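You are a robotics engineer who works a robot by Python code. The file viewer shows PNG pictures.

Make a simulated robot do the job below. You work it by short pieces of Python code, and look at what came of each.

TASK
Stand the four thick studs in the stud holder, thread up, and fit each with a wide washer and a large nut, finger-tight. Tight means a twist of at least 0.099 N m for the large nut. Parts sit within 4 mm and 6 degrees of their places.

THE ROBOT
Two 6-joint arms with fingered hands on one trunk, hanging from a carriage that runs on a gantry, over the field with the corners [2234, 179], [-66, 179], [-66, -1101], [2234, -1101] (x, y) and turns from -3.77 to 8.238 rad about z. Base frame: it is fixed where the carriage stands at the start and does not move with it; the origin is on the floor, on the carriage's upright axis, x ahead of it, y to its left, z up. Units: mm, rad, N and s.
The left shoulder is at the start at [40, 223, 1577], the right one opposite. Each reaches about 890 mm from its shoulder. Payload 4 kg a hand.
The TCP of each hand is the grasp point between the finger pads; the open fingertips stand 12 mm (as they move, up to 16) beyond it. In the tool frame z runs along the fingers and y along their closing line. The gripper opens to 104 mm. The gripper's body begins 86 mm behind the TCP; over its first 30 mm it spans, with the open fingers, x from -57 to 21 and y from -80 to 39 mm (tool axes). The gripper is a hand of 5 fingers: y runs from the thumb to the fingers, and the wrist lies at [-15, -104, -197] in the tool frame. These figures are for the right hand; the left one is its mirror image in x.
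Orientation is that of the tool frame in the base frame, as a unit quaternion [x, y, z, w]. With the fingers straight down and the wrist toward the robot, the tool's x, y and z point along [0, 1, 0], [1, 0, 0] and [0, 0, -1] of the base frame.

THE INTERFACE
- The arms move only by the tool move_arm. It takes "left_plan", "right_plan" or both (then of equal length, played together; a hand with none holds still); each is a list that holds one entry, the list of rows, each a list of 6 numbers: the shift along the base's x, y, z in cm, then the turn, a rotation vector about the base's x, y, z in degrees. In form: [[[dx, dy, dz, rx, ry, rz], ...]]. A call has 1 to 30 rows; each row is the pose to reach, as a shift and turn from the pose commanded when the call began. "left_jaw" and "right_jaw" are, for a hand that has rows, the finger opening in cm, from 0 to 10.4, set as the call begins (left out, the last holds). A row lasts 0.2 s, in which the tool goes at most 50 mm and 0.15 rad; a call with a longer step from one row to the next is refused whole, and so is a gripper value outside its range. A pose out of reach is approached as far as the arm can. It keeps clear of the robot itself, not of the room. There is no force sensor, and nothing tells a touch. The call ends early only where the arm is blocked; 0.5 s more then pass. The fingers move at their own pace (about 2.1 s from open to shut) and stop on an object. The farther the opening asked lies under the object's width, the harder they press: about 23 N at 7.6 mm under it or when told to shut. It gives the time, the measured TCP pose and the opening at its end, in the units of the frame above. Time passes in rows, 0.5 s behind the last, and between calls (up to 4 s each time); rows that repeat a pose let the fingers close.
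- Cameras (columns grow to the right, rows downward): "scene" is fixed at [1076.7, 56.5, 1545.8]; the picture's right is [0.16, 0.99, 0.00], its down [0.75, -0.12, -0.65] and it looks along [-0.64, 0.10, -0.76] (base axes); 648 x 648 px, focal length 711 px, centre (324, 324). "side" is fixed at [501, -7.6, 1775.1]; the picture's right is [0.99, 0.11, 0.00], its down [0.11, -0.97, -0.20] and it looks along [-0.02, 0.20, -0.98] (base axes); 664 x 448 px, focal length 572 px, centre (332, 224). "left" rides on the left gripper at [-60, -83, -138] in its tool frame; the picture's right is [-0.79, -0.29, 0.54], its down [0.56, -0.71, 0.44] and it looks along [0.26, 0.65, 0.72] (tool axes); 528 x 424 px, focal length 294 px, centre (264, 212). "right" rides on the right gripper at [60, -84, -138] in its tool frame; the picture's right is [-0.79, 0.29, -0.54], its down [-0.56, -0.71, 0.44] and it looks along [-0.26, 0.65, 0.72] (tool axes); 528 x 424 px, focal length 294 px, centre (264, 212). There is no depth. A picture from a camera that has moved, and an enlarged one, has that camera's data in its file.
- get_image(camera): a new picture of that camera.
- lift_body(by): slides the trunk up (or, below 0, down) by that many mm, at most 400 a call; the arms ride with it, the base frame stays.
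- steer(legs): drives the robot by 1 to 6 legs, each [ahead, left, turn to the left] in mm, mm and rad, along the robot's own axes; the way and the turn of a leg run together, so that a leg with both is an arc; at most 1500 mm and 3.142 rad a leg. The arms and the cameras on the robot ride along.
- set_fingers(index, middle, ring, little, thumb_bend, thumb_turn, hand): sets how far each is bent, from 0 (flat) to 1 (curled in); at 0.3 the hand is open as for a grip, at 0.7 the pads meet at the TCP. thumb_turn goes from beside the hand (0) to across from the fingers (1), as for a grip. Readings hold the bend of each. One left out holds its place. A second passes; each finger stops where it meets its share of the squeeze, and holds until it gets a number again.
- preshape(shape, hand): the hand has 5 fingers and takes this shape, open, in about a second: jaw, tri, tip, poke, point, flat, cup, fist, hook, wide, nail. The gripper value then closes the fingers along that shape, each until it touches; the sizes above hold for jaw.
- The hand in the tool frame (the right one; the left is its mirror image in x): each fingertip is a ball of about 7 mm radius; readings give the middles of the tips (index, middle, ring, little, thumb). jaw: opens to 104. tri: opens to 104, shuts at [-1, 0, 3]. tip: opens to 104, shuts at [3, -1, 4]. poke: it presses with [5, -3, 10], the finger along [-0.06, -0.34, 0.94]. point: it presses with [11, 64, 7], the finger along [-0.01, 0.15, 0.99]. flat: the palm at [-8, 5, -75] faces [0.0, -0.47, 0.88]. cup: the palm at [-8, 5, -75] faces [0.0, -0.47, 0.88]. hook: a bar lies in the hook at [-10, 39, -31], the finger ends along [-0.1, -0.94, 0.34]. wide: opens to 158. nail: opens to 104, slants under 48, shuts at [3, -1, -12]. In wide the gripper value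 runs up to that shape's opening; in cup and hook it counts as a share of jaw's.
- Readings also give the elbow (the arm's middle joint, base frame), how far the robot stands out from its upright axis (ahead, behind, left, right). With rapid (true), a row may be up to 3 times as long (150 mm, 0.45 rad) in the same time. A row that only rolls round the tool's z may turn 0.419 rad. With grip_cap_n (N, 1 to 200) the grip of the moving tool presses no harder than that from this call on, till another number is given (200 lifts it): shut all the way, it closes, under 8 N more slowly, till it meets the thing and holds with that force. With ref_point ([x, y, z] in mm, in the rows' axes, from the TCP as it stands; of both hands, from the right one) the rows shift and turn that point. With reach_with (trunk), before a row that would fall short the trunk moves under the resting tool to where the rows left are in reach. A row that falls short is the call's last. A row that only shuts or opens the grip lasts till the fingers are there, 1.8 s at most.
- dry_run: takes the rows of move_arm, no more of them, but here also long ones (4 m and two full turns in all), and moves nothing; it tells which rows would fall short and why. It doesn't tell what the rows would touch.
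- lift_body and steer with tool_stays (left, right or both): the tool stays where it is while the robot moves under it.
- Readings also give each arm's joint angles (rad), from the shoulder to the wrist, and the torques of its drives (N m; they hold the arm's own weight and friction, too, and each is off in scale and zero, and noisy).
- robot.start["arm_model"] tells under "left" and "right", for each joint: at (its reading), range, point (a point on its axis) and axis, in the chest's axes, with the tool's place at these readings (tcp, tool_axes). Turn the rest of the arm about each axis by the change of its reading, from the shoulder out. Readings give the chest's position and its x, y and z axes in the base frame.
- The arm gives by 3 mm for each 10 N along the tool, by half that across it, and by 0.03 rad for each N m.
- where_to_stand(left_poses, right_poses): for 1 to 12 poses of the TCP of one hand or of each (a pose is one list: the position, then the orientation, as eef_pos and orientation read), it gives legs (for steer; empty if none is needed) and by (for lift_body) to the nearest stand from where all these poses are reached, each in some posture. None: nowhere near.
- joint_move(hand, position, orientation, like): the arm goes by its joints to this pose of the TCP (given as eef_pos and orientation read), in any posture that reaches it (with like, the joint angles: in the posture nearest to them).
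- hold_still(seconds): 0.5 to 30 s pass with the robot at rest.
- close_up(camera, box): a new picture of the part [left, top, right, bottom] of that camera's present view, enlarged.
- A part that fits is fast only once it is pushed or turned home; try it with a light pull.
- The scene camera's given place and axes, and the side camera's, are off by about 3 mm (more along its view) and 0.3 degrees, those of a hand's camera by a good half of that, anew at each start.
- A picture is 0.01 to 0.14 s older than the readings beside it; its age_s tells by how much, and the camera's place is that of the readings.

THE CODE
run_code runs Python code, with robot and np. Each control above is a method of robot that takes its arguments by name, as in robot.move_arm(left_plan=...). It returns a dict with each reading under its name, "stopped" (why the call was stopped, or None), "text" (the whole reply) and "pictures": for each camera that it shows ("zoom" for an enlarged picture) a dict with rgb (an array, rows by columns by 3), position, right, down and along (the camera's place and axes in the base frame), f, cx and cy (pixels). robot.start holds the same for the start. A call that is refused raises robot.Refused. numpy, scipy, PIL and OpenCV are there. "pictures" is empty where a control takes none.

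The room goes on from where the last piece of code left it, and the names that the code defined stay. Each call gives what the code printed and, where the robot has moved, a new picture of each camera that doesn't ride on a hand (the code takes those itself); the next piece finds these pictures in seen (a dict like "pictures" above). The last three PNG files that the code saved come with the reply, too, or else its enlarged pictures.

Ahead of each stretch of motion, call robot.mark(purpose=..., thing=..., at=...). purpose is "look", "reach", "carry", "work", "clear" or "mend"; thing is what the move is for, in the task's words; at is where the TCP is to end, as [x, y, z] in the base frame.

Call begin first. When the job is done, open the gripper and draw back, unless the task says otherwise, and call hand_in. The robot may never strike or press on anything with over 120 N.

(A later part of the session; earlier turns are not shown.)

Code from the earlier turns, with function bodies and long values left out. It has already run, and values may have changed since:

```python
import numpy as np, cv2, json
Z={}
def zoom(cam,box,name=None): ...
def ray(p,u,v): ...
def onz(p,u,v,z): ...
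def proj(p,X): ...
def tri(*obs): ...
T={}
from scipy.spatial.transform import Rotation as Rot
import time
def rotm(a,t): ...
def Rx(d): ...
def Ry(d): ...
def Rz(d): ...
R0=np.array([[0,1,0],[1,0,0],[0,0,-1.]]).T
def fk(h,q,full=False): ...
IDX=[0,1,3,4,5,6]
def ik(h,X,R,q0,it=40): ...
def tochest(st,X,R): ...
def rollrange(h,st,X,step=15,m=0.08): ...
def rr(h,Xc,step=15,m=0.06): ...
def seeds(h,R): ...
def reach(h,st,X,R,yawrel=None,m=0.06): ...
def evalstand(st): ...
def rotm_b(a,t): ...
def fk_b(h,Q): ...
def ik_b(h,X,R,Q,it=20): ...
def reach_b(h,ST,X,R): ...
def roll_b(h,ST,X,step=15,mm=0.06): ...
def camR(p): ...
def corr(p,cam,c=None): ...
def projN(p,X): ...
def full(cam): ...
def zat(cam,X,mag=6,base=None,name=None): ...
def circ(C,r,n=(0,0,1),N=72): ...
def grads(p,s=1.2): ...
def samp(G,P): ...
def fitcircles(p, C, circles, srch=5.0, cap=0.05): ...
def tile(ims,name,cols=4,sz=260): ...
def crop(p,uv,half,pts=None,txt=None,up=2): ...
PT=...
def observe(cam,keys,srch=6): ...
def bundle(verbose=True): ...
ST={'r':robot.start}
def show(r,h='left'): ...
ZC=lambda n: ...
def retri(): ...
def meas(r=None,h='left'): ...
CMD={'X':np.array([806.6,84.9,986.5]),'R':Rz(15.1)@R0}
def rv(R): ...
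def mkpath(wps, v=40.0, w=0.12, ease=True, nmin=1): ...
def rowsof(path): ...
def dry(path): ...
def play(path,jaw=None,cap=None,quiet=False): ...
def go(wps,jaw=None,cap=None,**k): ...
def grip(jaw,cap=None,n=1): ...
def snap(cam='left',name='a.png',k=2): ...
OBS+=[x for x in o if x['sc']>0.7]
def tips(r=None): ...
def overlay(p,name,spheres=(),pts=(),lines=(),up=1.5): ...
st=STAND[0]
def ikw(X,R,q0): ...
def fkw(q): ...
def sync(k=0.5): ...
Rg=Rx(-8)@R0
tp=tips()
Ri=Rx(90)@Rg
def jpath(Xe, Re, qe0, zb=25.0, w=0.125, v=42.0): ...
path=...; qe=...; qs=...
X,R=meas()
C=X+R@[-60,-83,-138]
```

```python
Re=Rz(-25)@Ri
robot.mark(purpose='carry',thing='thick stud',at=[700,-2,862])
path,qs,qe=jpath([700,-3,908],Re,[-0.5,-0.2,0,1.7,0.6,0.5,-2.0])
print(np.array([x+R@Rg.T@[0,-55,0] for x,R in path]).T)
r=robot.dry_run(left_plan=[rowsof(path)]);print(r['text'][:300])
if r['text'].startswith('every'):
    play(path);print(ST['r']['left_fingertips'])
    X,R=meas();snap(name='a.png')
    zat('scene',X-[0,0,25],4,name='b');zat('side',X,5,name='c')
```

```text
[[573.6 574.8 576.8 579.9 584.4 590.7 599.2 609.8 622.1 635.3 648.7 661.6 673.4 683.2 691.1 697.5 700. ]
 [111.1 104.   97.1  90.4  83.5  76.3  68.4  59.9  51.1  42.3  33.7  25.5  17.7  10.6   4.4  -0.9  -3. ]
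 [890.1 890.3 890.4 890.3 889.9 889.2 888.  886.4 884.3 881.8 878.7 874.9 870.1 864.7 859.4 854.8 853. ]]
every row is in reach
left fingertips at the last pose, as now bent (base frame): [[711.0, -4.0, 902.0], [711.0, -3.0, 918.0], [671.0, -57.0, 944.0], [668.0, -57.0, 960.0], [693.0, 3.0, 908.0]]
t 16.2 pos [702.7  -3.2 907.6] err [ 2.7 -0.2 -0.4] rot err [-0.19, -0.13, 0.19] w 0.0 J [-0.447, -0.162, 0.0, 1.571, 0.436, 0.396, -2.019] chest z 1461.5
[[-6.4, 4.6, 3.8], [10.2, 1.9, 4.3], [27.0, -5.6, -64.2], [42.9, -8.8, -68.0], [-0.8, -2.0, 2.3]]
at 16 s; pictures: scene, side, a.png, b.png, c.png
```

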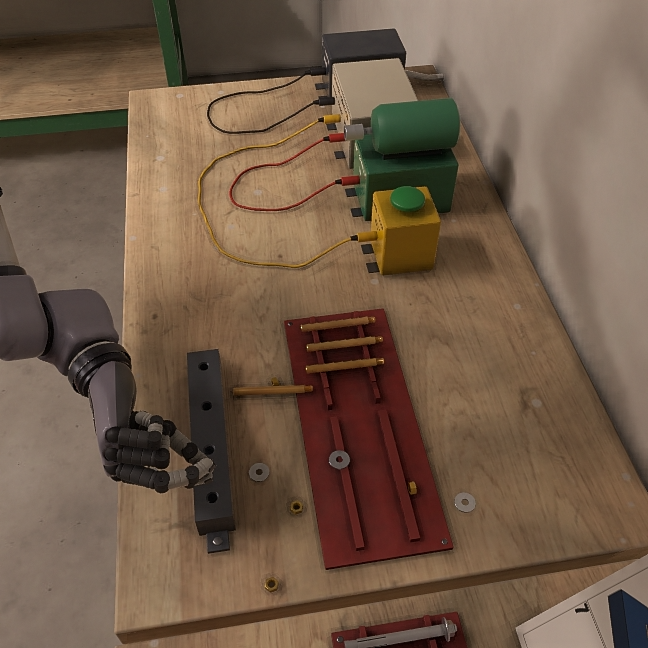

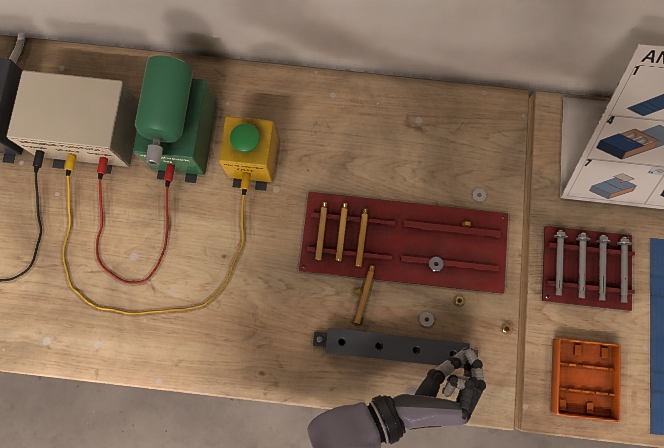

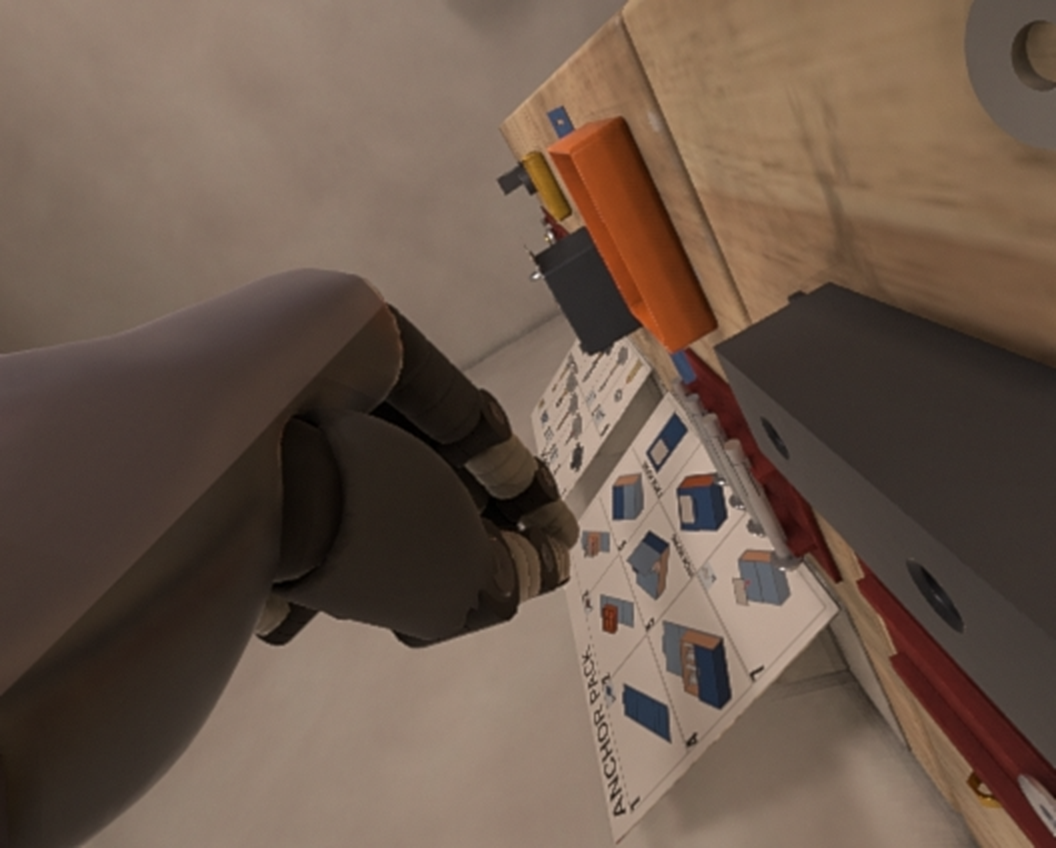

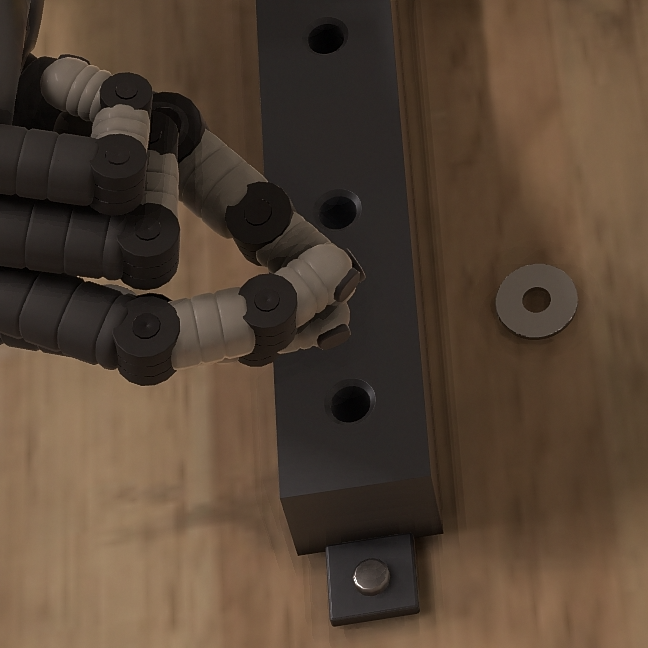

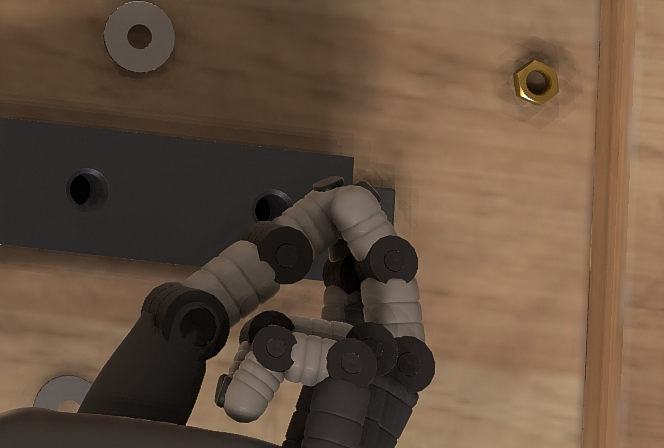

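```python
zat('scene',[570,80,805],6,name='s_drop');zat('side',[570,80,805],6,name='d_drop')
zat('scene',[520,170,820],4,name='s_rest')
```

```text
at 16 s; pictures: s_drop.png, d_drop.png, s_rest.png
```

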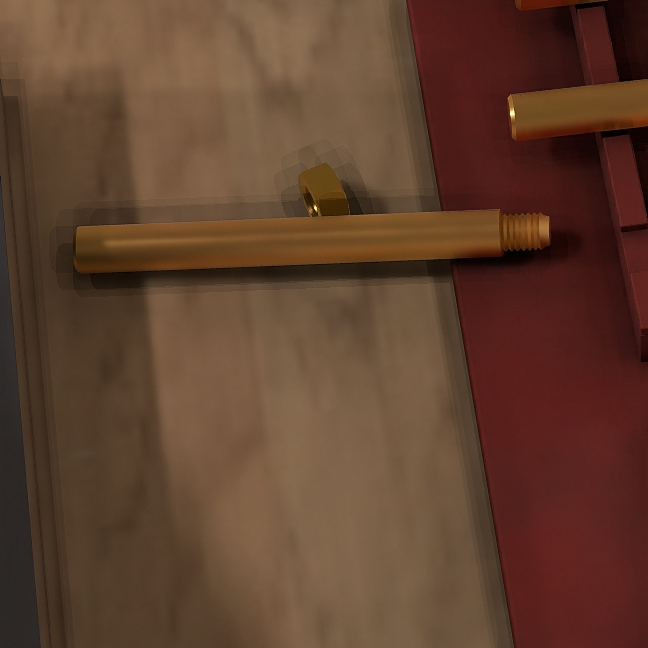

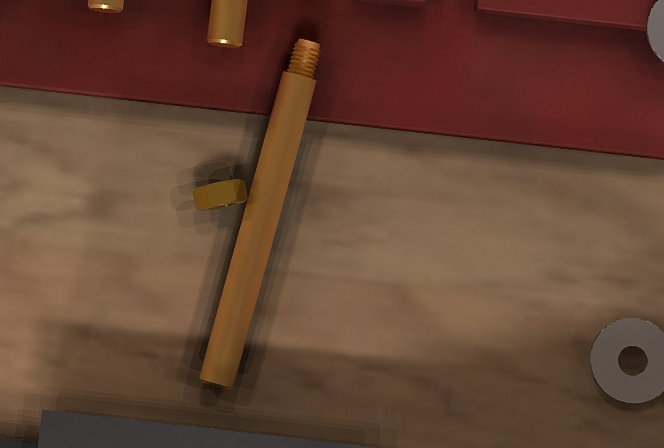

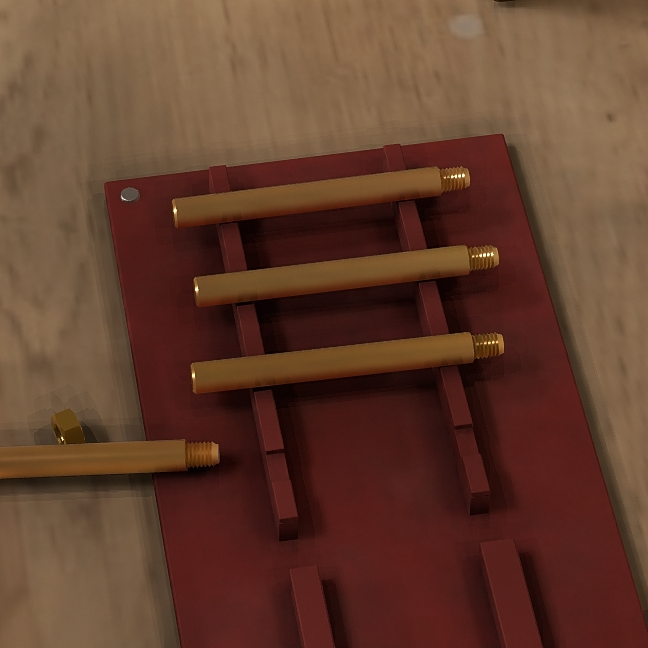

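```python
Xo=np.array([572.4,170.2,889.8]);Ro=Rg
ps=zat('scene',Xo,5);pd=zat('side',Xo,5)
B,e=tri((ps,143/1.5,575/1.5),(pd,486/1.5,597/1.5));print(B,e,'tool',Ro.T@(B-Xo))
o_,d_=ray(ps,755/1.5,540/1.5)
# thread end: on that ray, 100 mm from B
for s in np.arange(780,860,0.5):
    P=o_+s*d_
    if abs(np.linalg.norm(P-B)-99.8)<0.15 and abs(P[2]-B[2])<25: print(P,'side px',proj(pd,P)*1.5,'tool',Ro.T@(P-Xo))
# line seen in the side picture
for uv in((486,597),(505,380),(513,275)): print(onz(pd,uv[0]/1.5,uv[1]/1.5,B[2]))
print('dropped stud')
sb,e=tri((Z['s_drop'],76,249),(Z['d_drop'],216,383));print(sb,e)
stp,e=tri((Z['s_drop'],549,231),(Z['d_drop'],310,41));print(stp,e,np.linalg.norm(stp-sb))
print(tri((Z['s_drop'],324,193),(Z['d_drop'],220,194)))
X,R=meas();tp=tips()
overlay(zat('side',X,6),'a.png',[(t,7) for t in tp],[X],[(X,X+R@[0,0,-20]),(X,X+R@[0,20,0])],up=2)
```

```text
[575.8 115.4 883.5] [0.13, 0.13] tool [-53.4   3.4  13.8]
[573.2 213.9 868.6] side px [508.6 157.5] tool [46.2  0.8 15. ]
[572.9 214.  868.2] side px [507.1 157.3] tool [46.4  0.5 15.3]
[575.8 115.5 883.5]
[575.6 162.  883.5]
[575.2 184.8 883.5]
dropped stud
[542.5  31.5 804.6] [0.47, 0.47]
[559.  129.5 812. ] [0.27, 0.27] 99.60859478602032
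(array([538.2,  84.3, 806.9]), [0.13, 0.13])
at 16 s; pictures: a.png
```

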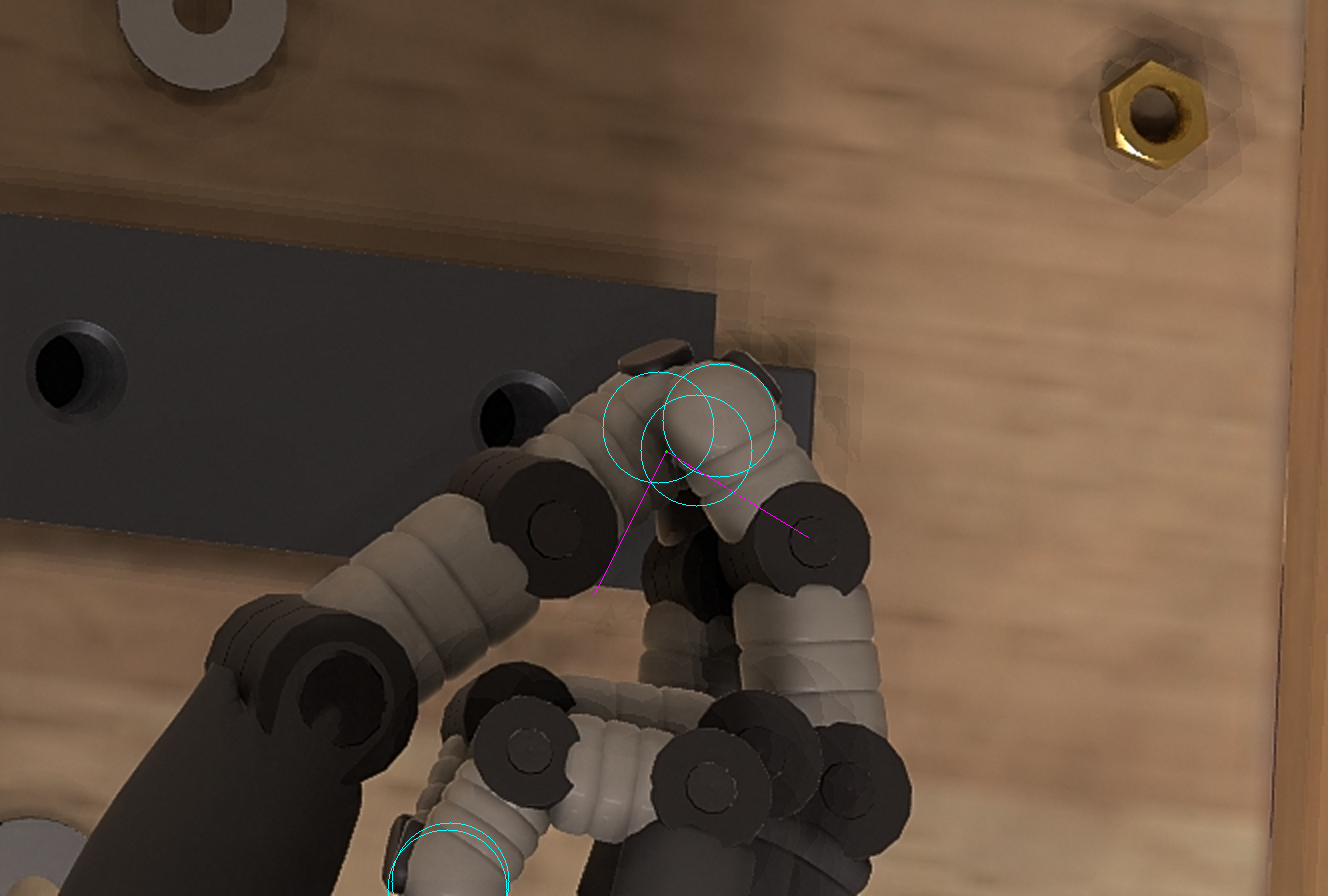

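```python
o_,d_=ray(ps,772/1.5,478/1.5)
for x in(574,575,576):
    P=o_+d_*(x-o_[0])/d_[0];Pt=Ro.T@(P-Xo);Bt=Ro.T@(B-Xo);print(P,np.linalg.norm(P-B),'tool',Pt,'at x=0',Bt+(Pt-Bt)*(-Bt[0])/(Pt[0]-Bt[0]))
print(ST['r']['left_bend'])
# finger joints seen from above, in the tool frame
p=zat('side',X,6)
for nm,uv,xt in(('mid DIP',(817,540),18),('mid PIP',(862,780),22),('mid tip',(718,418),10),('th IP',(555,529),8),('th MP',(343,698),10),('th nail',(655,355),0),('mid nail',(752,375),10)):
    o_,d_=ray(p,uv[0]/2,uv[1]/2);ot=R.T@(o_-X);dt=R.T@d_;print(nm,ot+dt*(xt-ot[0])/dt[0])
```

```text
[574.  215.3 885.3] 99.95708827321401 tool [45.3  1.6 -1.8] at x=0 [-0.   2.4  5.3]
[575.  215.  886.6] 99.66224872250825 tool [44.8  2.6 -3.1] at x=0 [0.  3.  4.6]
[576.  214.7 888. ] 99.39508734458734 tool [44.3  3.6 -4.4] at x=0 [0.  3.5 3.9]
[0.7, 0.72, 1.0, 1.0, 0.7, 1.0]
mid DIP [18.  16.8 -4.1]
mid PIP [ 22.   32.8 -27.4]
mid tip [10.   1.6  4.6]
th IP [  8.   -9.4 -17.4]
th MP [ 10.  -23.  -49.1]
th nail [ 0.  -6.5  9.9]
mid nail [10.   3.  11.4]
at 16 s; pictures: 129_zoom.png
```

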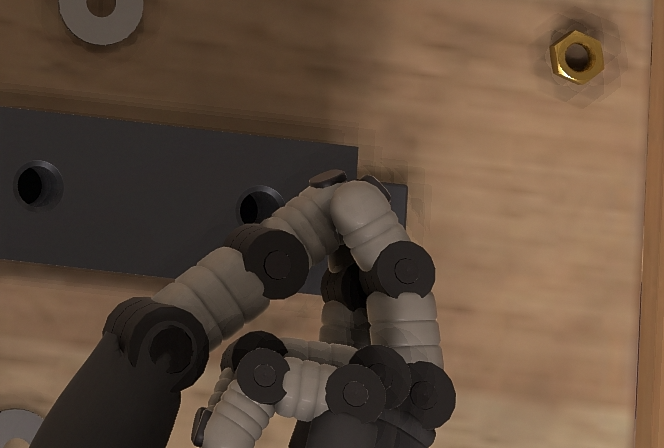

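```python
sync(0.6)
def studpose(k,s=56,dz=0.5):
    b,t=T[k+'b'],T[k+'t'];u=(t-b)/np.linalg.norm(t-b);yaw=np.degrees(np.arctan2(-u[0],u[1]))
    X=b+u*s;X[2]=820+dz
    return X,Rz(yaw)@Rg
Xg,Rs=studpose('s3');print(Xg)
robot.mark(purpose='reach',thing='thick stud',at=Xg.tolist())
path,qs,qe=jpath(Xg+[0,-4,45],Rs,[-0.5,0.9,0,1.5,1.6,-0.5,-0.8],zb=25)
path+=[(Xg+[0,0,24],Rs),(Xg+[0,0,8],Rs),(Xg,Rs)]
print(np.array([x for x,R in path]).T)
r=robot.dry_run(left_plan=[rowsof(path)]);print(r['text'][:300])
if r['text'].startswith('every'):
    play(path,jaw=20);print(ST['r']['left_fingertips'])
    X,R=meas();tp=tips()
    overlay(zat('side',X,6),'a.png',[(t,7) for t in tp],[X])
    overlay(zat('left',X,3),'b.png',[(t,7) for t in tp],[X],[(T['s3b'],T['s3t'])])
```

```text
[535.7 181.3 820.5]
[[695.6 683.8 671.1 658.  645.5 633.7 622.4 611.3 600.3 589.6 579.5 570.2 561.6 553.6 546.  538.8 535.7 535.7 535.7 535.7]
 [  3.4  16.2  30.1  44.3  57.9  70.7  83.   95.  107.  118.7 129.6 139.7 149.1 157.8 166.  173.9 177.3 181.3 181.3 181.3]
 [909.1 911.5 913.6 915.  915.3 914.4 912.5 909.5 905.4 900.5 895.1 889.5 883.9 878.4 873.  867.8 865.5 844.5 828.5 820.5]]
every row is in reach
left fingertips at the last pose, as now bent (base frame): [[540.0, 175.0, 818.0], [536.0, 191.0, 816.0], [530.0, 217.0, 880.0], [527.0, 233.0, 882.0], [533.0, 181.0, 819.0]]
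t 18.5 pos [607.3  98.1 908.3] err [ 71.6 -83.2  87.8] rot err [39.26, -23.97, -26.88] w 21.3 J [-0.716, 0.918, 0.0, 1.827, 2.541, -0.033, -2.529] chest z 1461.7
[[-6.5, 16.5, 4.0], [9.3, 16.8, 4.0], [26.5, -6.9, -55.8], [41.9, -9.7, -61.6], [-0.6, -17.9, 3.2]]
at 18 s; pictures: scene, side, a.png, b.png
```

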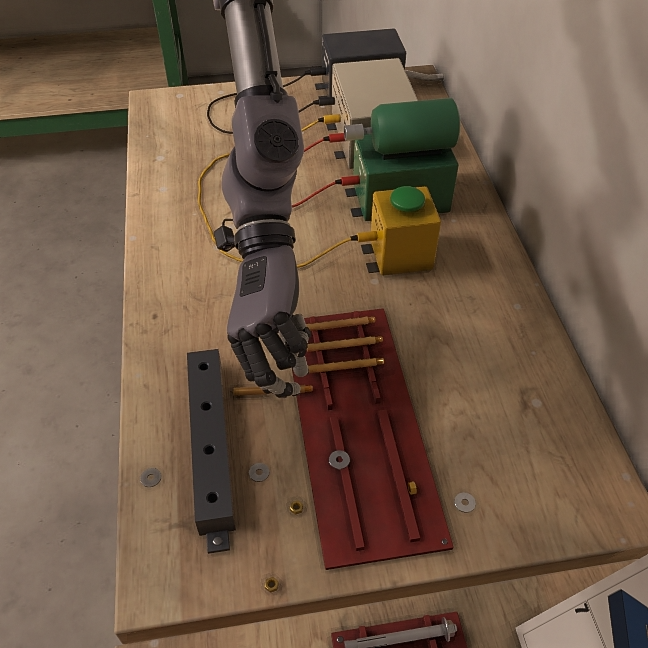

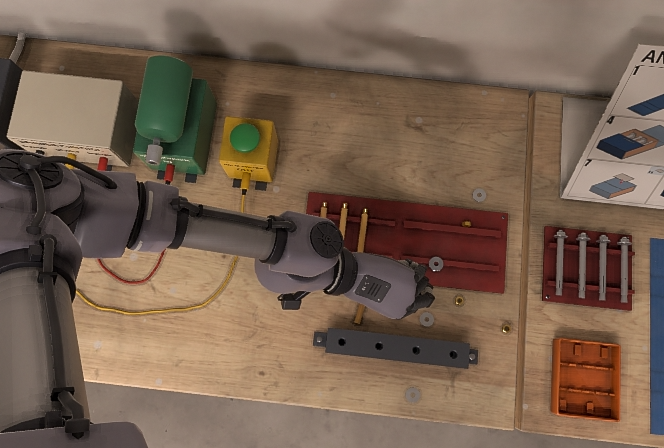

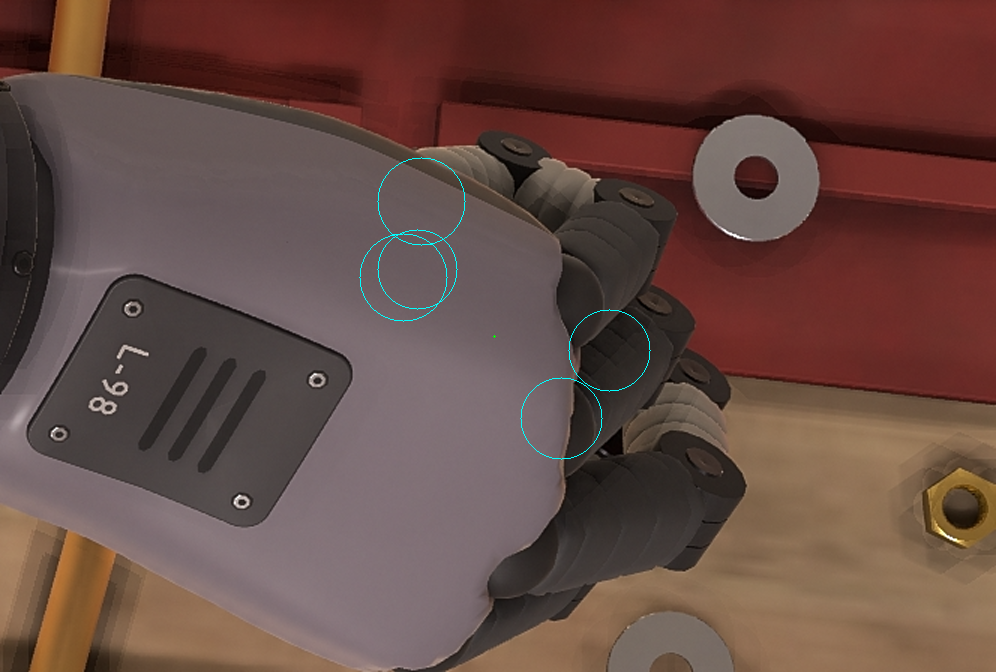

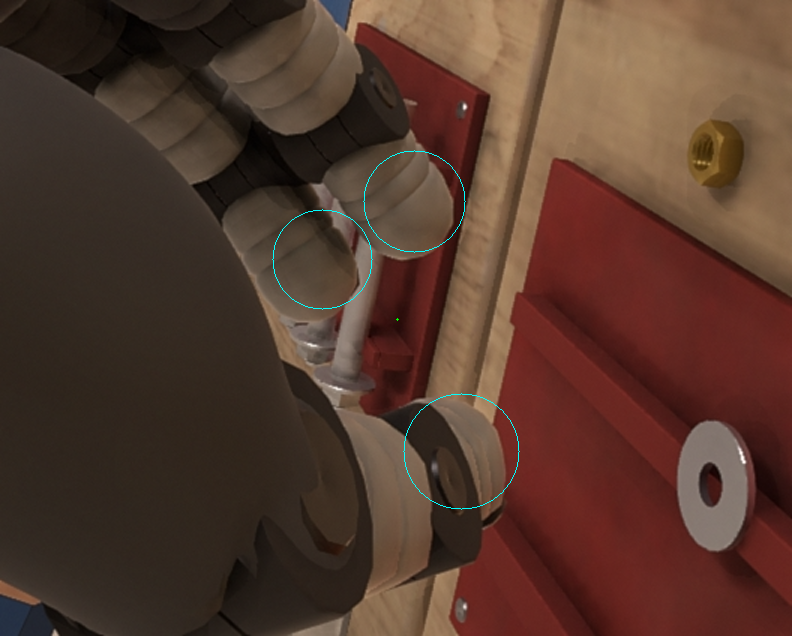

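```python
print(ST['r']['text'])
X,R=meas()
for i in range(6,11): print(i+1,path[i][0]-X,np.degrees(rv(path[i][1]@R.T)))
```

```text
t: 18.5
left_eef_pos: [607.3, 98.1, 908.3]
left_orientation: [0.821, 0.47, 0.319, -0.062]
left_gripper_width: 21.3
left_shape: tri
left_bend: [0.63, 0.62, 0.95, 0.96, 0.62, 1.0]
left_fingertips: [[-6.5, 16.5, 4.0], [9.3, 16.8, 4.0], [26.5, -6.9, -55.8], [41.9, -9.7, -61.6], [-0.6, -17.9, 3.2]]
left_joint angles: [-0.716, 0.918, 0.0, 1.827, 2.541, -0.033, -2.529]
left_joint torques: [0.7, 11.81, 0.75, 4.16, 0.25, -0.28, 0.18]
left_elbow: [217.0, 73.1, 1286.0]
left hand out of reach, approached as far as the arm can: row 9 (row 9: the arm can't take that pose from this posture; short by 12.0 mm and 0.087 rad)
right_eef_pos: [1038.9, -363.0, 893.3]
right_orientation: [0.608, 0.794, 0.0, 0.0]
right_gripper_width: 103.7
right_shape: jaw
right_bend: [0.3, 0.3, 0.3, 0.3, 0.3, 0.98]
right_fingertips: [[11.1, 57.3, 3.0], [-10.7, 58.6, 3.8], [-30.8, 58.7, -0.4], [-54.7, 54.8, -17.8], [-0.6, -59.9, 2.8]]
right_joint angles: [0.396, -0.243, 0.0, 0.991, -0.344, -0.764, 0.192]
right_joint torques: [14.85, -2.65, 0.32, 8.3, -0.92, 0.66, 0.05]
right_elbow: [645.5, -469.9, 1165.6]
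left joints allow a turn about the tool's z of: [0.0, 0.0]
trunk travel left (down, up): [-635.0, 165.0]
robot x, y, heading: [416.2, -386.1, 0.263]
stands out: [683.0, 148.0, 571.0, 290.0]
chest position: [416.8, -386.8, 1461.7]
chest axes: [[0.9653, 0.2613, 0.0], [-0.2613, 0.9653, -0.0002], [0.0, 0.0002, 1.0]]
7 [ 15.1 -15.1   4.2] [ 5.8 -6.   2.3]
8 [ 4.  -3.1  1.2] [ 1.3 -1.3  0.2]
9 [-7.   8.9 -2.9] [-3.4  3.6 -0.5]
10 [-17.7  20.6  -7.8] [-8.3  8.3  0.6]
11 [-27.8  31.5 -13.2] [-13.2  12.4   3.1]
at 18 s; pictures: none, as the robot has not moved
```

```python
CMD['X'],CMD['R']=meas()
def play(path,jaw=None,cap=None,quiet=False):
    kw={}
    if jaw is not None: kw['left_jaw']=jaw/10
    if cap is not None: kw['grip_cap_n']=cap
    r=robot.move_arm(left_plan=[rowsof(path)],**kw);ST['r']=r
    X,R=meas(r);short=[l for l in r['text'].split('\n') if 'out of reach' in l or 'short' in l or 'blocked' in l]
    if r['stopped'] or short:
        CMD['X'],CMD['R']=X,R;print('t',r['t'],'pos',X,'J',r['left_joint angles'])
        raise RuntimeError(str(r['stopped'])+str(short))
    CMD['X'],CMD['R']=path[-1][0].copy(),path[-1][1].copy()
    if not quiet: print('t',r['t'],'pos',X,'err',X-CMD['X'],'rot err',np.round(np.degrees(rv(R@CMD['R'].T)),2).tolist(),'w',r['left_gripper_width'],'J',r['left_joint angles'],'chest z',r['chest position'][2])
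    return r
def track_b(G,poses):
    m,Q=reach_b('left',G,*poses[0]);Rc=rotm_b(np.array([0,0,1.]),G[:,2]);RT=Rc.transpose(0,2,1);sg=np.sign(Q[:,5]);Qs=[Q]
    for X,R in poses[1:]:
        Q2,e,mar=ik_b('left',np.einsum('nij,nj->ni',RT,np.array(X,float)-G[:,[0,1,3]]),RT@R,Q,5)
        mm=np.minimum.reduce([mar.min(1),sg*Q2[:,5]-0.15,Q2[:,1]+0.2]);mm[e>1.5]=-1;m=np.minimum(m,mm);Q=Q2;Qs.append(Q)
    return m,Qs
def carryposes(Xs,Xh,yaw,a=8):
    Ra=Rx(-a)@R0;P=[(np.array(Xs,float),Ra),(np.array(Xs,float)+[0,0,35],Ra)]
    A=np.array(Xs,float)+[0,0,35];Bp=np.array([Xh,-2,908.]);Re=Rz(yaw)@Rx(90)@Ra;w=rv(Re@Ra.T)
    for s in np.linspace(0,1,11)[1:]: P.append((A+s*(Bp-A)+[0,0,25*np.sin(np.pi*s)],Rot.from_rotvec(s*w).as_matrix()@Ra))
    return P+[(np.array([Xh,-2,860.]),Re)]
G=np.array([(x,y,np.radians(hd),z) for x in range(100,701,75) for y in range(-620,-299,60) for hd in(-15,0,15,30,45) for z in(1180,1260,1340,1420)],float)
t0=time.time();res=[]
for yaw in(-25,0,25):
    m=np.minimum(track_b(G,carryposes((535,182,820),700,yaw))[0],track_b(G,carryposes((466,184,820),560,yaw))[0])
    for i in np.argsort(-m)[:6]: print(yaw,G[i,[0,1,3]],round(np.degrees(G[i,2])),round(m[i],2))
print(time.time()-t0)
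```

```text
-25 [ 100. -380. 1420.] 0 0.26
-25 [ 100. -380. 1340.] 0 0.21
-25 [ 100. -320. 1420.] 0 0.2
-25 [ 100. -440. 1420.] 0 0.19
-25 [ 175. -320. 1420.] 0 0.18
-25 [ 100. -440. 1340.] 0 0.16
0 [ 100. -500. 1340.] 0 0.27
0 [ 400. -560. 1340.] 30 0.22
0 [ 100. -440. 1340.] 0 0.22
0 [ 250. -500. 1340.] 15 0.18
0 [ 400. -500. 1420.] 30 0.16
0 [ 175. -500. 1340.] 15 0.16
25 [ 325. -500. 1420.] 15 0.14
25 [ 175. -560. 1180.] 15 0.14
25 [ 250. -500. 1340.] 15 0.09
25 [ 400. -560. 1340.] 30 0.07
25 [ 475. -500. 1420.] 30 0.06
25 [ 175. -500. 1260.] 15 0.06
5.877094507217407
at 18 s; pictures: none, as the robot has not moved
```

```python
G=np.array([(x,y,np.radians(hd),z) for x in range(40,521,40) for y in range(-600,-339,40) for hd in(0,15,30,40) for z in(1340,1380,1420,1460)],float)
res=[]
for yaw in(-25,-12,0,12):
    m1,Q1=track_b(G,carryposes((535,182,820),700,yaw));k=m1>0.15;GG=G[k]
    m2,Q2=track_b(GG,carryposes((466,184,820),540,yaw));m=np.minimum(m1[k],m2)
    for i in range(len(GG)): res.append((m[i],yaw,GG[i]))
res.sort(key=lambda a:-a[0])
for hd in(0,15,30,40):
    for m,yaw,g_ in [a for a in res if round(np.degrees(a[2][2]))==hd][:3]: print(round(m,2),yaw,g_[[0,1,3]],hd)
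np.set_printoptions(precision=2)
for hd in(0,15,30):
    m,yaw,g_=[a for a in res if round(np.degrees(a[2][2]))==hd][0]
    for Xs,Xh in(((535,182,820),700),((466,184,820),540)):
        print(hd,Xh);print(np.array(track_b(g_[None],carryposes(Xs,Xh,yaw))[1])[[0,1,3,5,7,9,11,12],0][:,IDX].T)
np.set_printoptions(precision=1)
```

```text
0.32 -12 [  80. -480. 1340.] 0
0.31 -12 [  80. -440. 1340.] 0
0.29 -25 [  80. -400. 1340.] 0
0.27 -12 [ 240. -520. 1340.] 15
0.26 -12 [ 200. -520. 1340.] 15
0.25 0 [ 280. -520. 1380.] 15
0.22 0 [ 400. -560. 1340.] 30
0.2 0 [ 440. -520. 1380.] 30
0.18 0 [ 400. -520. 1380.] 30
0 700
[[ 0.41  0.27  0.07  0.1   0.17  0.23  0.33  0.4 ]
 [ 0.83  0.9   0.84  0.63  0.4   0.24  0.19  0.19]
 [ 0.69  0.92  1.36  1.48  1.42  1.2   0.87  0.62]
 [ 1.35  1.37  0.81  0.24 -0.29 -0.93 -1.71 -1.96]
 [-0.94 -0.94 -0.81 -0.86 -0.79 -0.62 -0.62 -0.65]
 [-0.83 -0.65 -0.24 -0.15 -0.17  0.05  0.55  0.86]]
0 540
[[-0.03 -0.15 -0.46 -0.41 -0.29 -0.22 -0.17 -0.14]
 [ 0.99  1.1   1.15  0.94  0.61  0.36  0.24  0.24]
 [ 1.04  1.19  1.61  1.77  1.8   1.67  1.46  1.27]
 [ 1.61  1.67  0.81  0.16 -0.31 -0.85 -1.49 -1.69]
 [-0.79 -0.74 -0.47 -0.7  -0.83 -0.74 -0.69 -0.69]
 [-0.7  -0.59  0.18  0.35  0.14  0.12  0.4   0.64]]
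15 700
[[ 0.35  0.26  0.01 -0.02  0.01  0.02  0.06  0.1 ]
 [ 0.79  0.86  0.83  0.61  0.34  0.14  0.11  0.13]
 [ 0.87  1.04  1.52  1.7   1.69  1.51  1.25  1.07]
 [ 1.35  1.37  0.92  0.36 -0.14 -0.77 -1.76 -2.04]
 [-1.05 -1.07 -0.86 -0.87 -0.78 -0.52 -0.43 -0.47]
 [-0.91 -0.78 -0.43 -0.34 -0.44 -0.28  0.46  0.79]]
15 540
[[ 0.05 -0.05 -0.47 -0.53 -0.45 -0.41 -0.39 -0.35]
 [ 0.94  1.04  1.18  1.01  0.65  0.37  0.28  0.28]
 [ 1.05  1.2   1.69  1.87  1.93  1.82  1.64  1.46]
 [ 1.59  1.66  1.06  0.22 -0.25 -0.85 -1.68 -1.92]
 [-0.96 -0.92 -0.46 -0.55 -0.66 -0.53 -0.5  -0.52]
 [-0.91 -0.8  -0.19  0.23  0.04  0.07  0.57  0.84]]
30 700
[[ 0.69  0.49  0.09 -0.03 -0.05 -0.08 -0.07 -0.04]
 [ 0.7   0.76  0.79  0.6   0.29  0.05  0.03  0.06]
 [ 0.45  0.83  1.51  1.77  1.82  1.67  1.41  1.23]
 [ 1.22  1.3   1.03  0.48 -0.05 -0.68 -1.82 -2.08]
 [-1.23 -1.28 -0.99 -0.93 -0.82 -0.51 -0.41 -0.45]
 [-1.33 -1.09 -0.7  -0.54 -0.62 -0.5   0.44  0.76]]
30 540
[[ 0.44  0.3  -0.27 -0.51 -0.5  -0.48 -0.48 -0.43]
 [ 0.82  0.9   1.1   1.04  0.72  0.41  0.32  0.3 ]
 [ 0.67  0.91  1.61  1.88  1.96  1.87  1.69  1.52]
 [ 1.42  1.5   1.35  0.47 -0.14 -0.82 -1.75 -1.99]
 [-1.25 -1.25 -0.69 -0.52 -0.61 -0.47 -0.49 -0.52]
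 [-1.29 -1.13 -0.69 -0.09 -0.08  0.04  0.67  0.92]]
at 18 s; pictures: none, as the robot has not moved
```

```python
qs=np.array(ST['r']['left_joint angles']);Xp=Xg+[0,0,70]
qe,e,m=ikw(Xp,Rs,[-0.5,0.9,0,1.5,1.6,-0.5,-0.8]);print(np.round(qe,2).tolist(),e)
print(np.array([fkw(qs+s*(qe-qs))[0] for s in np.linspace(0,1,9)]).T)
r=robot.joint_move(hand='left',position=Xp.tolist(),orientation=Rot.from_matrix(Rs).as_quat().tolist(),like=qe.tolist());show(r)
d=Rz(-15.1)@np.array([240-416.5,-520+386,0])
r=robot.steer(legs=[[float(d[0]),float(d[1]),0.0]],tool_stays='left');show(r)
r=robot.lift_body(by=-115,tool_stays='left');show(r);print(r['text'][-500:])
CMD['X'],CMD['R']=meas()
o,ims=observe('left',['h3','h4','wm','wr'],4);tile(ims,'b.png');snap()
```

```text
[-0.69, 1.08, 0.0, 1.63, 1.74, -0.38, -0.77] 0.008948886983127303
[[607.1 602.  595.7 587.9 579.  569.  558.3 547.1 535.7]
 [100.  107.2 114.7 122.7 131.7 141.9 153.5 166.6 181.3]
 [909.7 905.3 901.1 897.3 894.1 891.7 890.1 889.7 890.5]]
t 21.0 stop None pos [535.9, 180.4, 890.4] q [0.713, 0.698, -0.051, 0.051] w 21.3 J [-0.688, 1.082, 0.0, 1.627, 1.765, -0.379, -0.78]
t 25.4 stop None pos [532.7, 180.7, 890.9] q [0.712, 0.698, -0.05, 0.051] w 21.3 J [0.276, 0.756, 0.0, 0.817, 1.415, -0.99, -1.038]
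t 27.8 stop None pos [532.2, 180.6, 891.2] q [0.712, 0.698, -0.05, 0.051] w 21.3 J [-0.01, 1.026, 0.0, 1.339, 1.529, -0.955, -0.625]
-10.7, 58.6, 3.8], [-30.8, 58.7, -0.4], [-54.7, 54.8, -17.8], [-0.6, -59.9, 2.8]]
right_joint angles: [0.396, -0.243, 0.0, 0.991, -0.342, -0.764, 0.19]
right_joint torques: [15.57, -3.53, 0.35, 8.07, -1.1, 0.74, 0.03]
right_elbow: [493.0, -581.1, 1050.7]
trunk travel left (down, up): [-519.0, 281.0]
robot x, y, heading: [266.2, -498.2, 0.27]
stands out: [683.0, 94.0, 711.0, 290.0]
chest position: [267.3, -499.5, 1346.9]
chest axes: [[0.9644, 0.2643, 0.0], [-0.2643, 0.9644, 0.0], [0.0, 0.0, 1.0]]
at 28 s; pictures: scene, side, b.png, a.png
```

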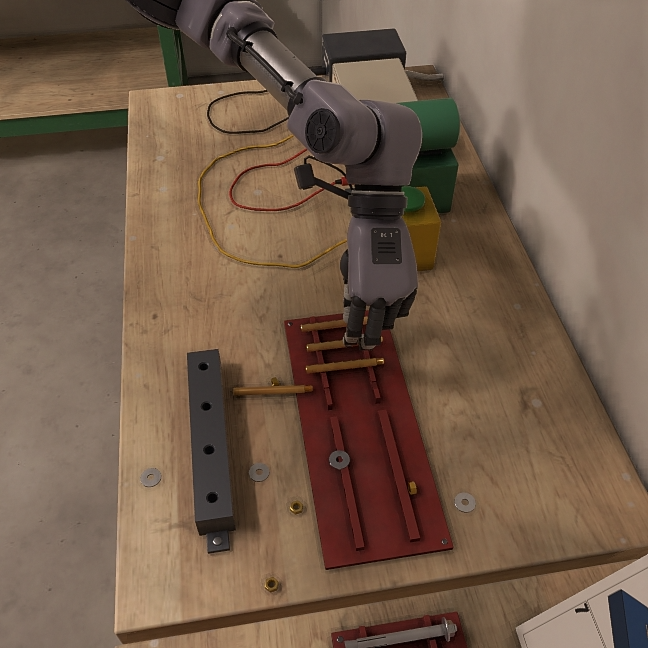

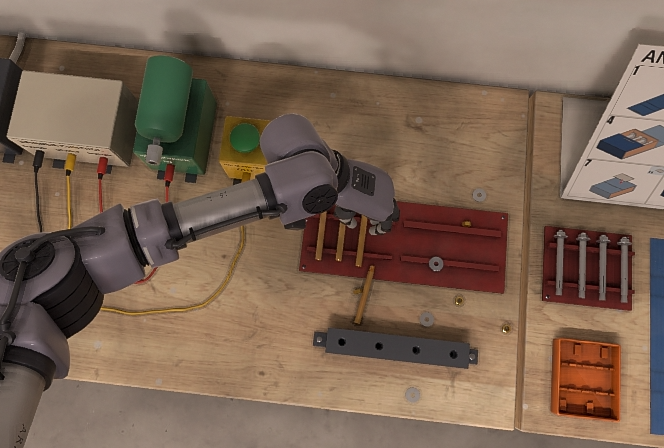

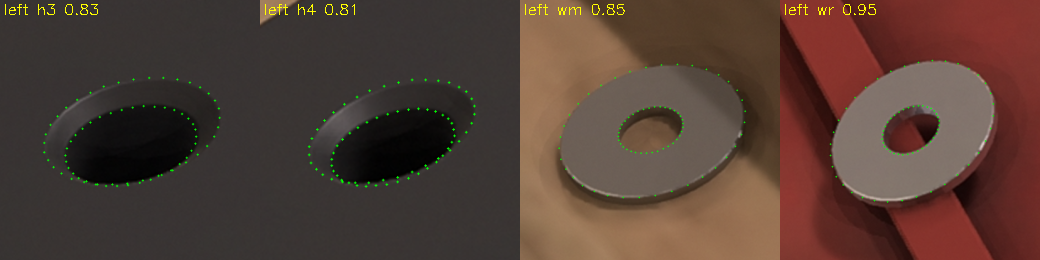

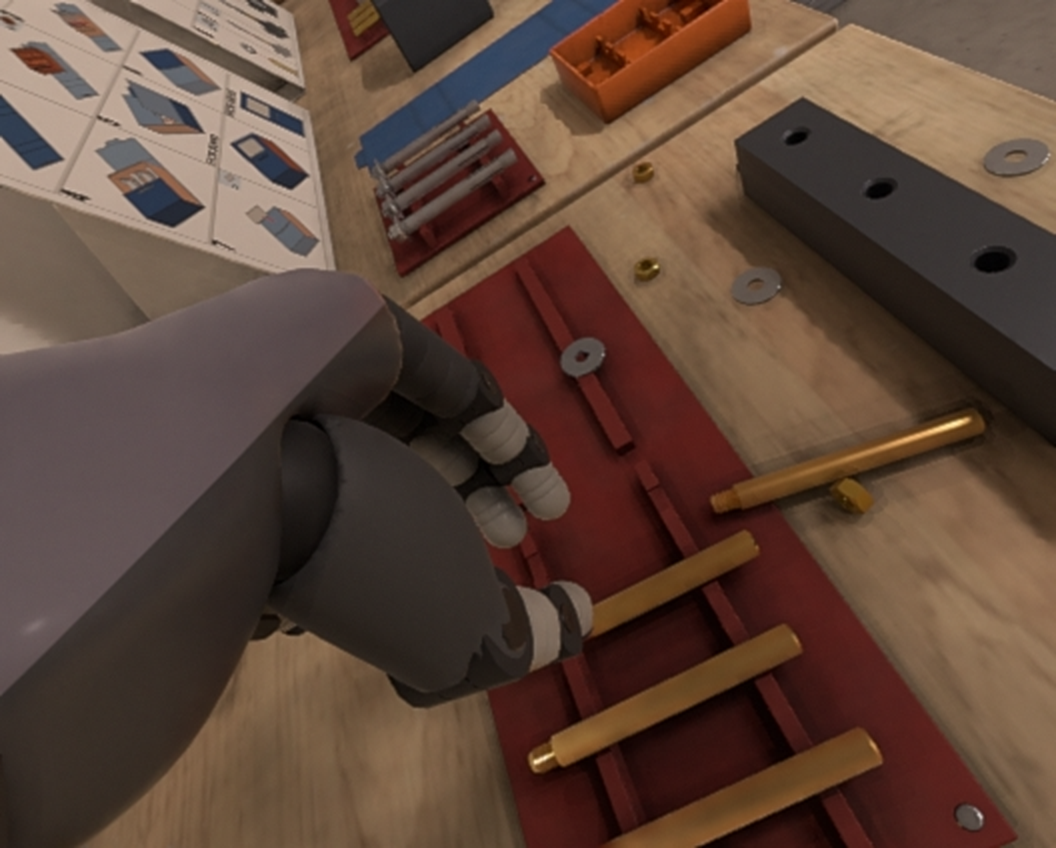

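```python
o,ims=observe('left',['h2','h3','h4','wm','wr','wo'],4)
for x in o:
    p=corr(x['p'],'left');print(x['k'],round(x['sc'],2),(proj(p,PT[x['k']])-x['uv'])*((PT[x['k']]-p['position'])@p['along'])/p['f'])
OBS+=[x for x in o if x['sc']>0.7];bundle();retri()
st=np.array([266.7,-498.8,0.269,1346.9]);STAND=st[None]
for yaw in(-15,-8,0,8):
    print(yaw,[round(float(track_b(STAND,carryposes(Xs,Xh,yaw))[0][0]),2) for Xs,Xh in(((535,182,820),700),((500,184,820),640),((466,184,820),580),((555,95,812),520))])
Xg,Rs=studpose('s3');print(Xg,T['s3b'],T['s3t'])
for yaw in(-8,0):
    P=carryposes(Xg,700,yaw);dry(P)
```

```text
h2 0.82 [-0.1 -0.1]
h3 0.83 [-0.3 -0.3]
h4 0.81 [-0.4 -0.3]
wm 0.85 [-0.6 -0.3]
wr 0.96 [-0.6 -0.4]
wo 0.85 [-0.7 -0.2]
scene [0.23, 0.22, 0.13] [ 1.9 -1.3  5.3]
side [0.05, 0.12, 0.08] [ 2.  -1.6 -0.2]
left [0.02, -0.19, -0.05] [ 0.1 -1.   1.4]
right [-0.12, 0.04, -0.01] [-0.   1.2 -0.8]
h1 [520.1  -1.6 834.6] +- [1.3 1.  1.7]
h2 [580.3  -1.5 834.6] +- [1.3 1.  1.7]
h3 [640.4  -1.5 834.6] +- [1.3 1.  1.7]
h4 [700.5  -1.5 834.6] +- [1.4 1.  1.7]
wf [734.4 277.1 800.3] +- [1.6 1.3 1.8]
wm [658.9  51.2 800.3] +- [1.4 1.  1.8]
wo [645.5 -73.5 800.3] +- [1.4 1.1 1.8]
wr [665.6 144.8 814.2] +- [1.4 1.1 1.8]
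worst [(0.08, 'left', 10, 'wo'), (0.09, 'left', 10, 'h3'), (0.1, 'left', 8, 'wr'), (0.1, 'left', 10, 'wm'), (0.1, 'side', 2, 'wo')] cost 9.03650115514558
-15 [0.22, 0.24, 0.19, 0.31]
-8 [0.25, 0.29, 0.23, 0.39]
0 [0.19, 0.22, 0.27, 0.33]
8 [0.14, 0.17, 0.2, 0.26]
[535.9 181.5 820.5] [534.8 125.6 819.8] [536.8 225.4 819.1]
DRY every row is in reach
left fingertips at the last pose, as now bent (base frame): [[717.0, -1.0, 852.0], [718.0, 1.0, 869.0], [686.0, -51.0, 893.0], [683.0, -55.0, 910.0], [683.0, 4.0, 859.0]]
DRY every row is in reach
left fingertips at the last pose, as now bent (base frame): [[717.0, 1.0, 852.0], [717.0, 4.0, 869.0], [693.0, -52.0, 893.0], [690.0, -57.0, 910.0], [682.0, 1.0, 859.0]]
at 28 s; pictures: scene, side, 151_zoom.png, 152_zoom.png, 153_zoom.png
```

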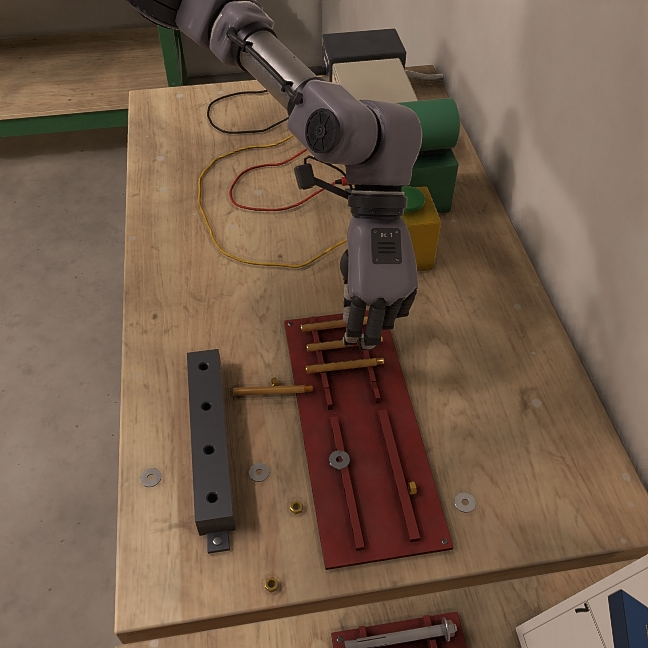

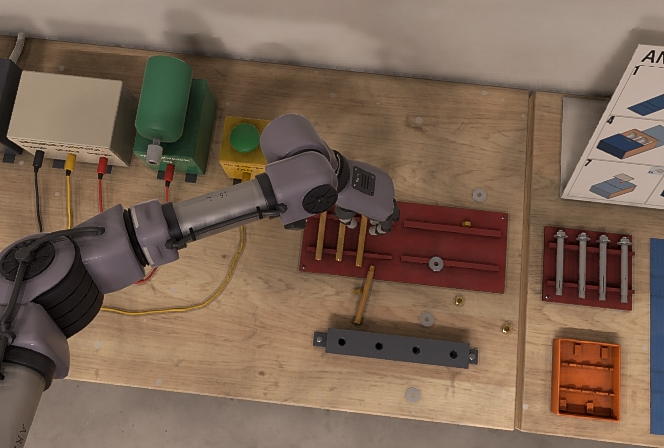

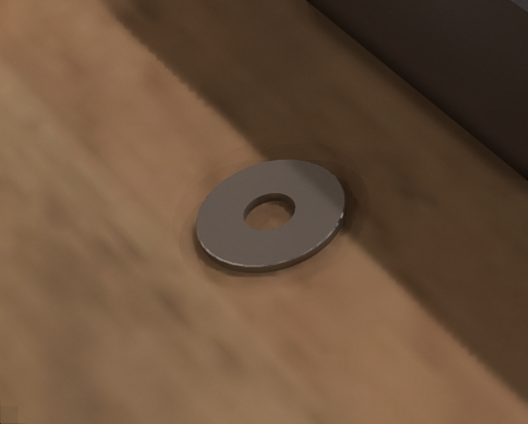

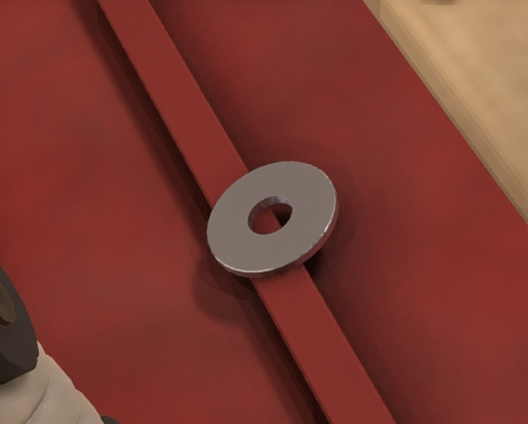

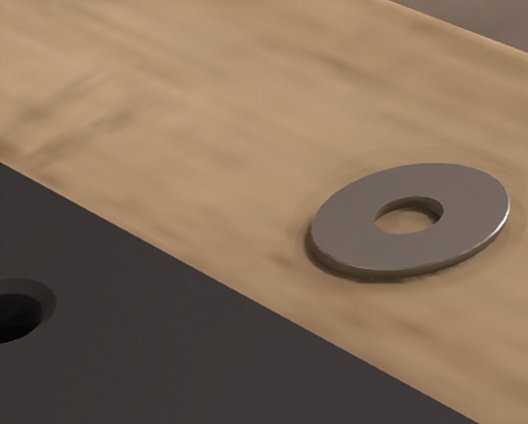

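```python
Xg,Rs=studpose('s3',dz=-0.2)
go([(Xg+[0,0,25],Rs),(Xg,Rs)],v=22);print(ST['r']['left_fingertips'])
X,R=meas();tp=tips()
overlay(zat('side',X,6),'a.png',[(t,7) for t in tp],[X])
pl0=zat('left',X,3);overlay(pl0,'b.png',[(t,7) for t in tp],[X],[(T['s3b'],T['s3t'])])
print(R.T@(T['s3b']+0.56*(T['s3t']-T['s3b'])-X))
```

```text
t 29.3 pos [535.8 182.5 818.1] err [-0.1  1.  -1.7] rot err [-0.28, -0.24, 0.03] w 21.3 J [0.157, 0.838, 0.0, 1.058, 1.429, -0.995, -0.846] chest z 1346.9
[[-6.5, 16.5, 4.0], [9.3, 16.8, 4.0], [26.5, -6.9, -55.8], [41.9, -9.7, -61.6], [-0.6, -17.9, 3.2]]
[-1.2  0.1 -1.2]
at 29 s; pictures: scene, side, a.png, b.png
```

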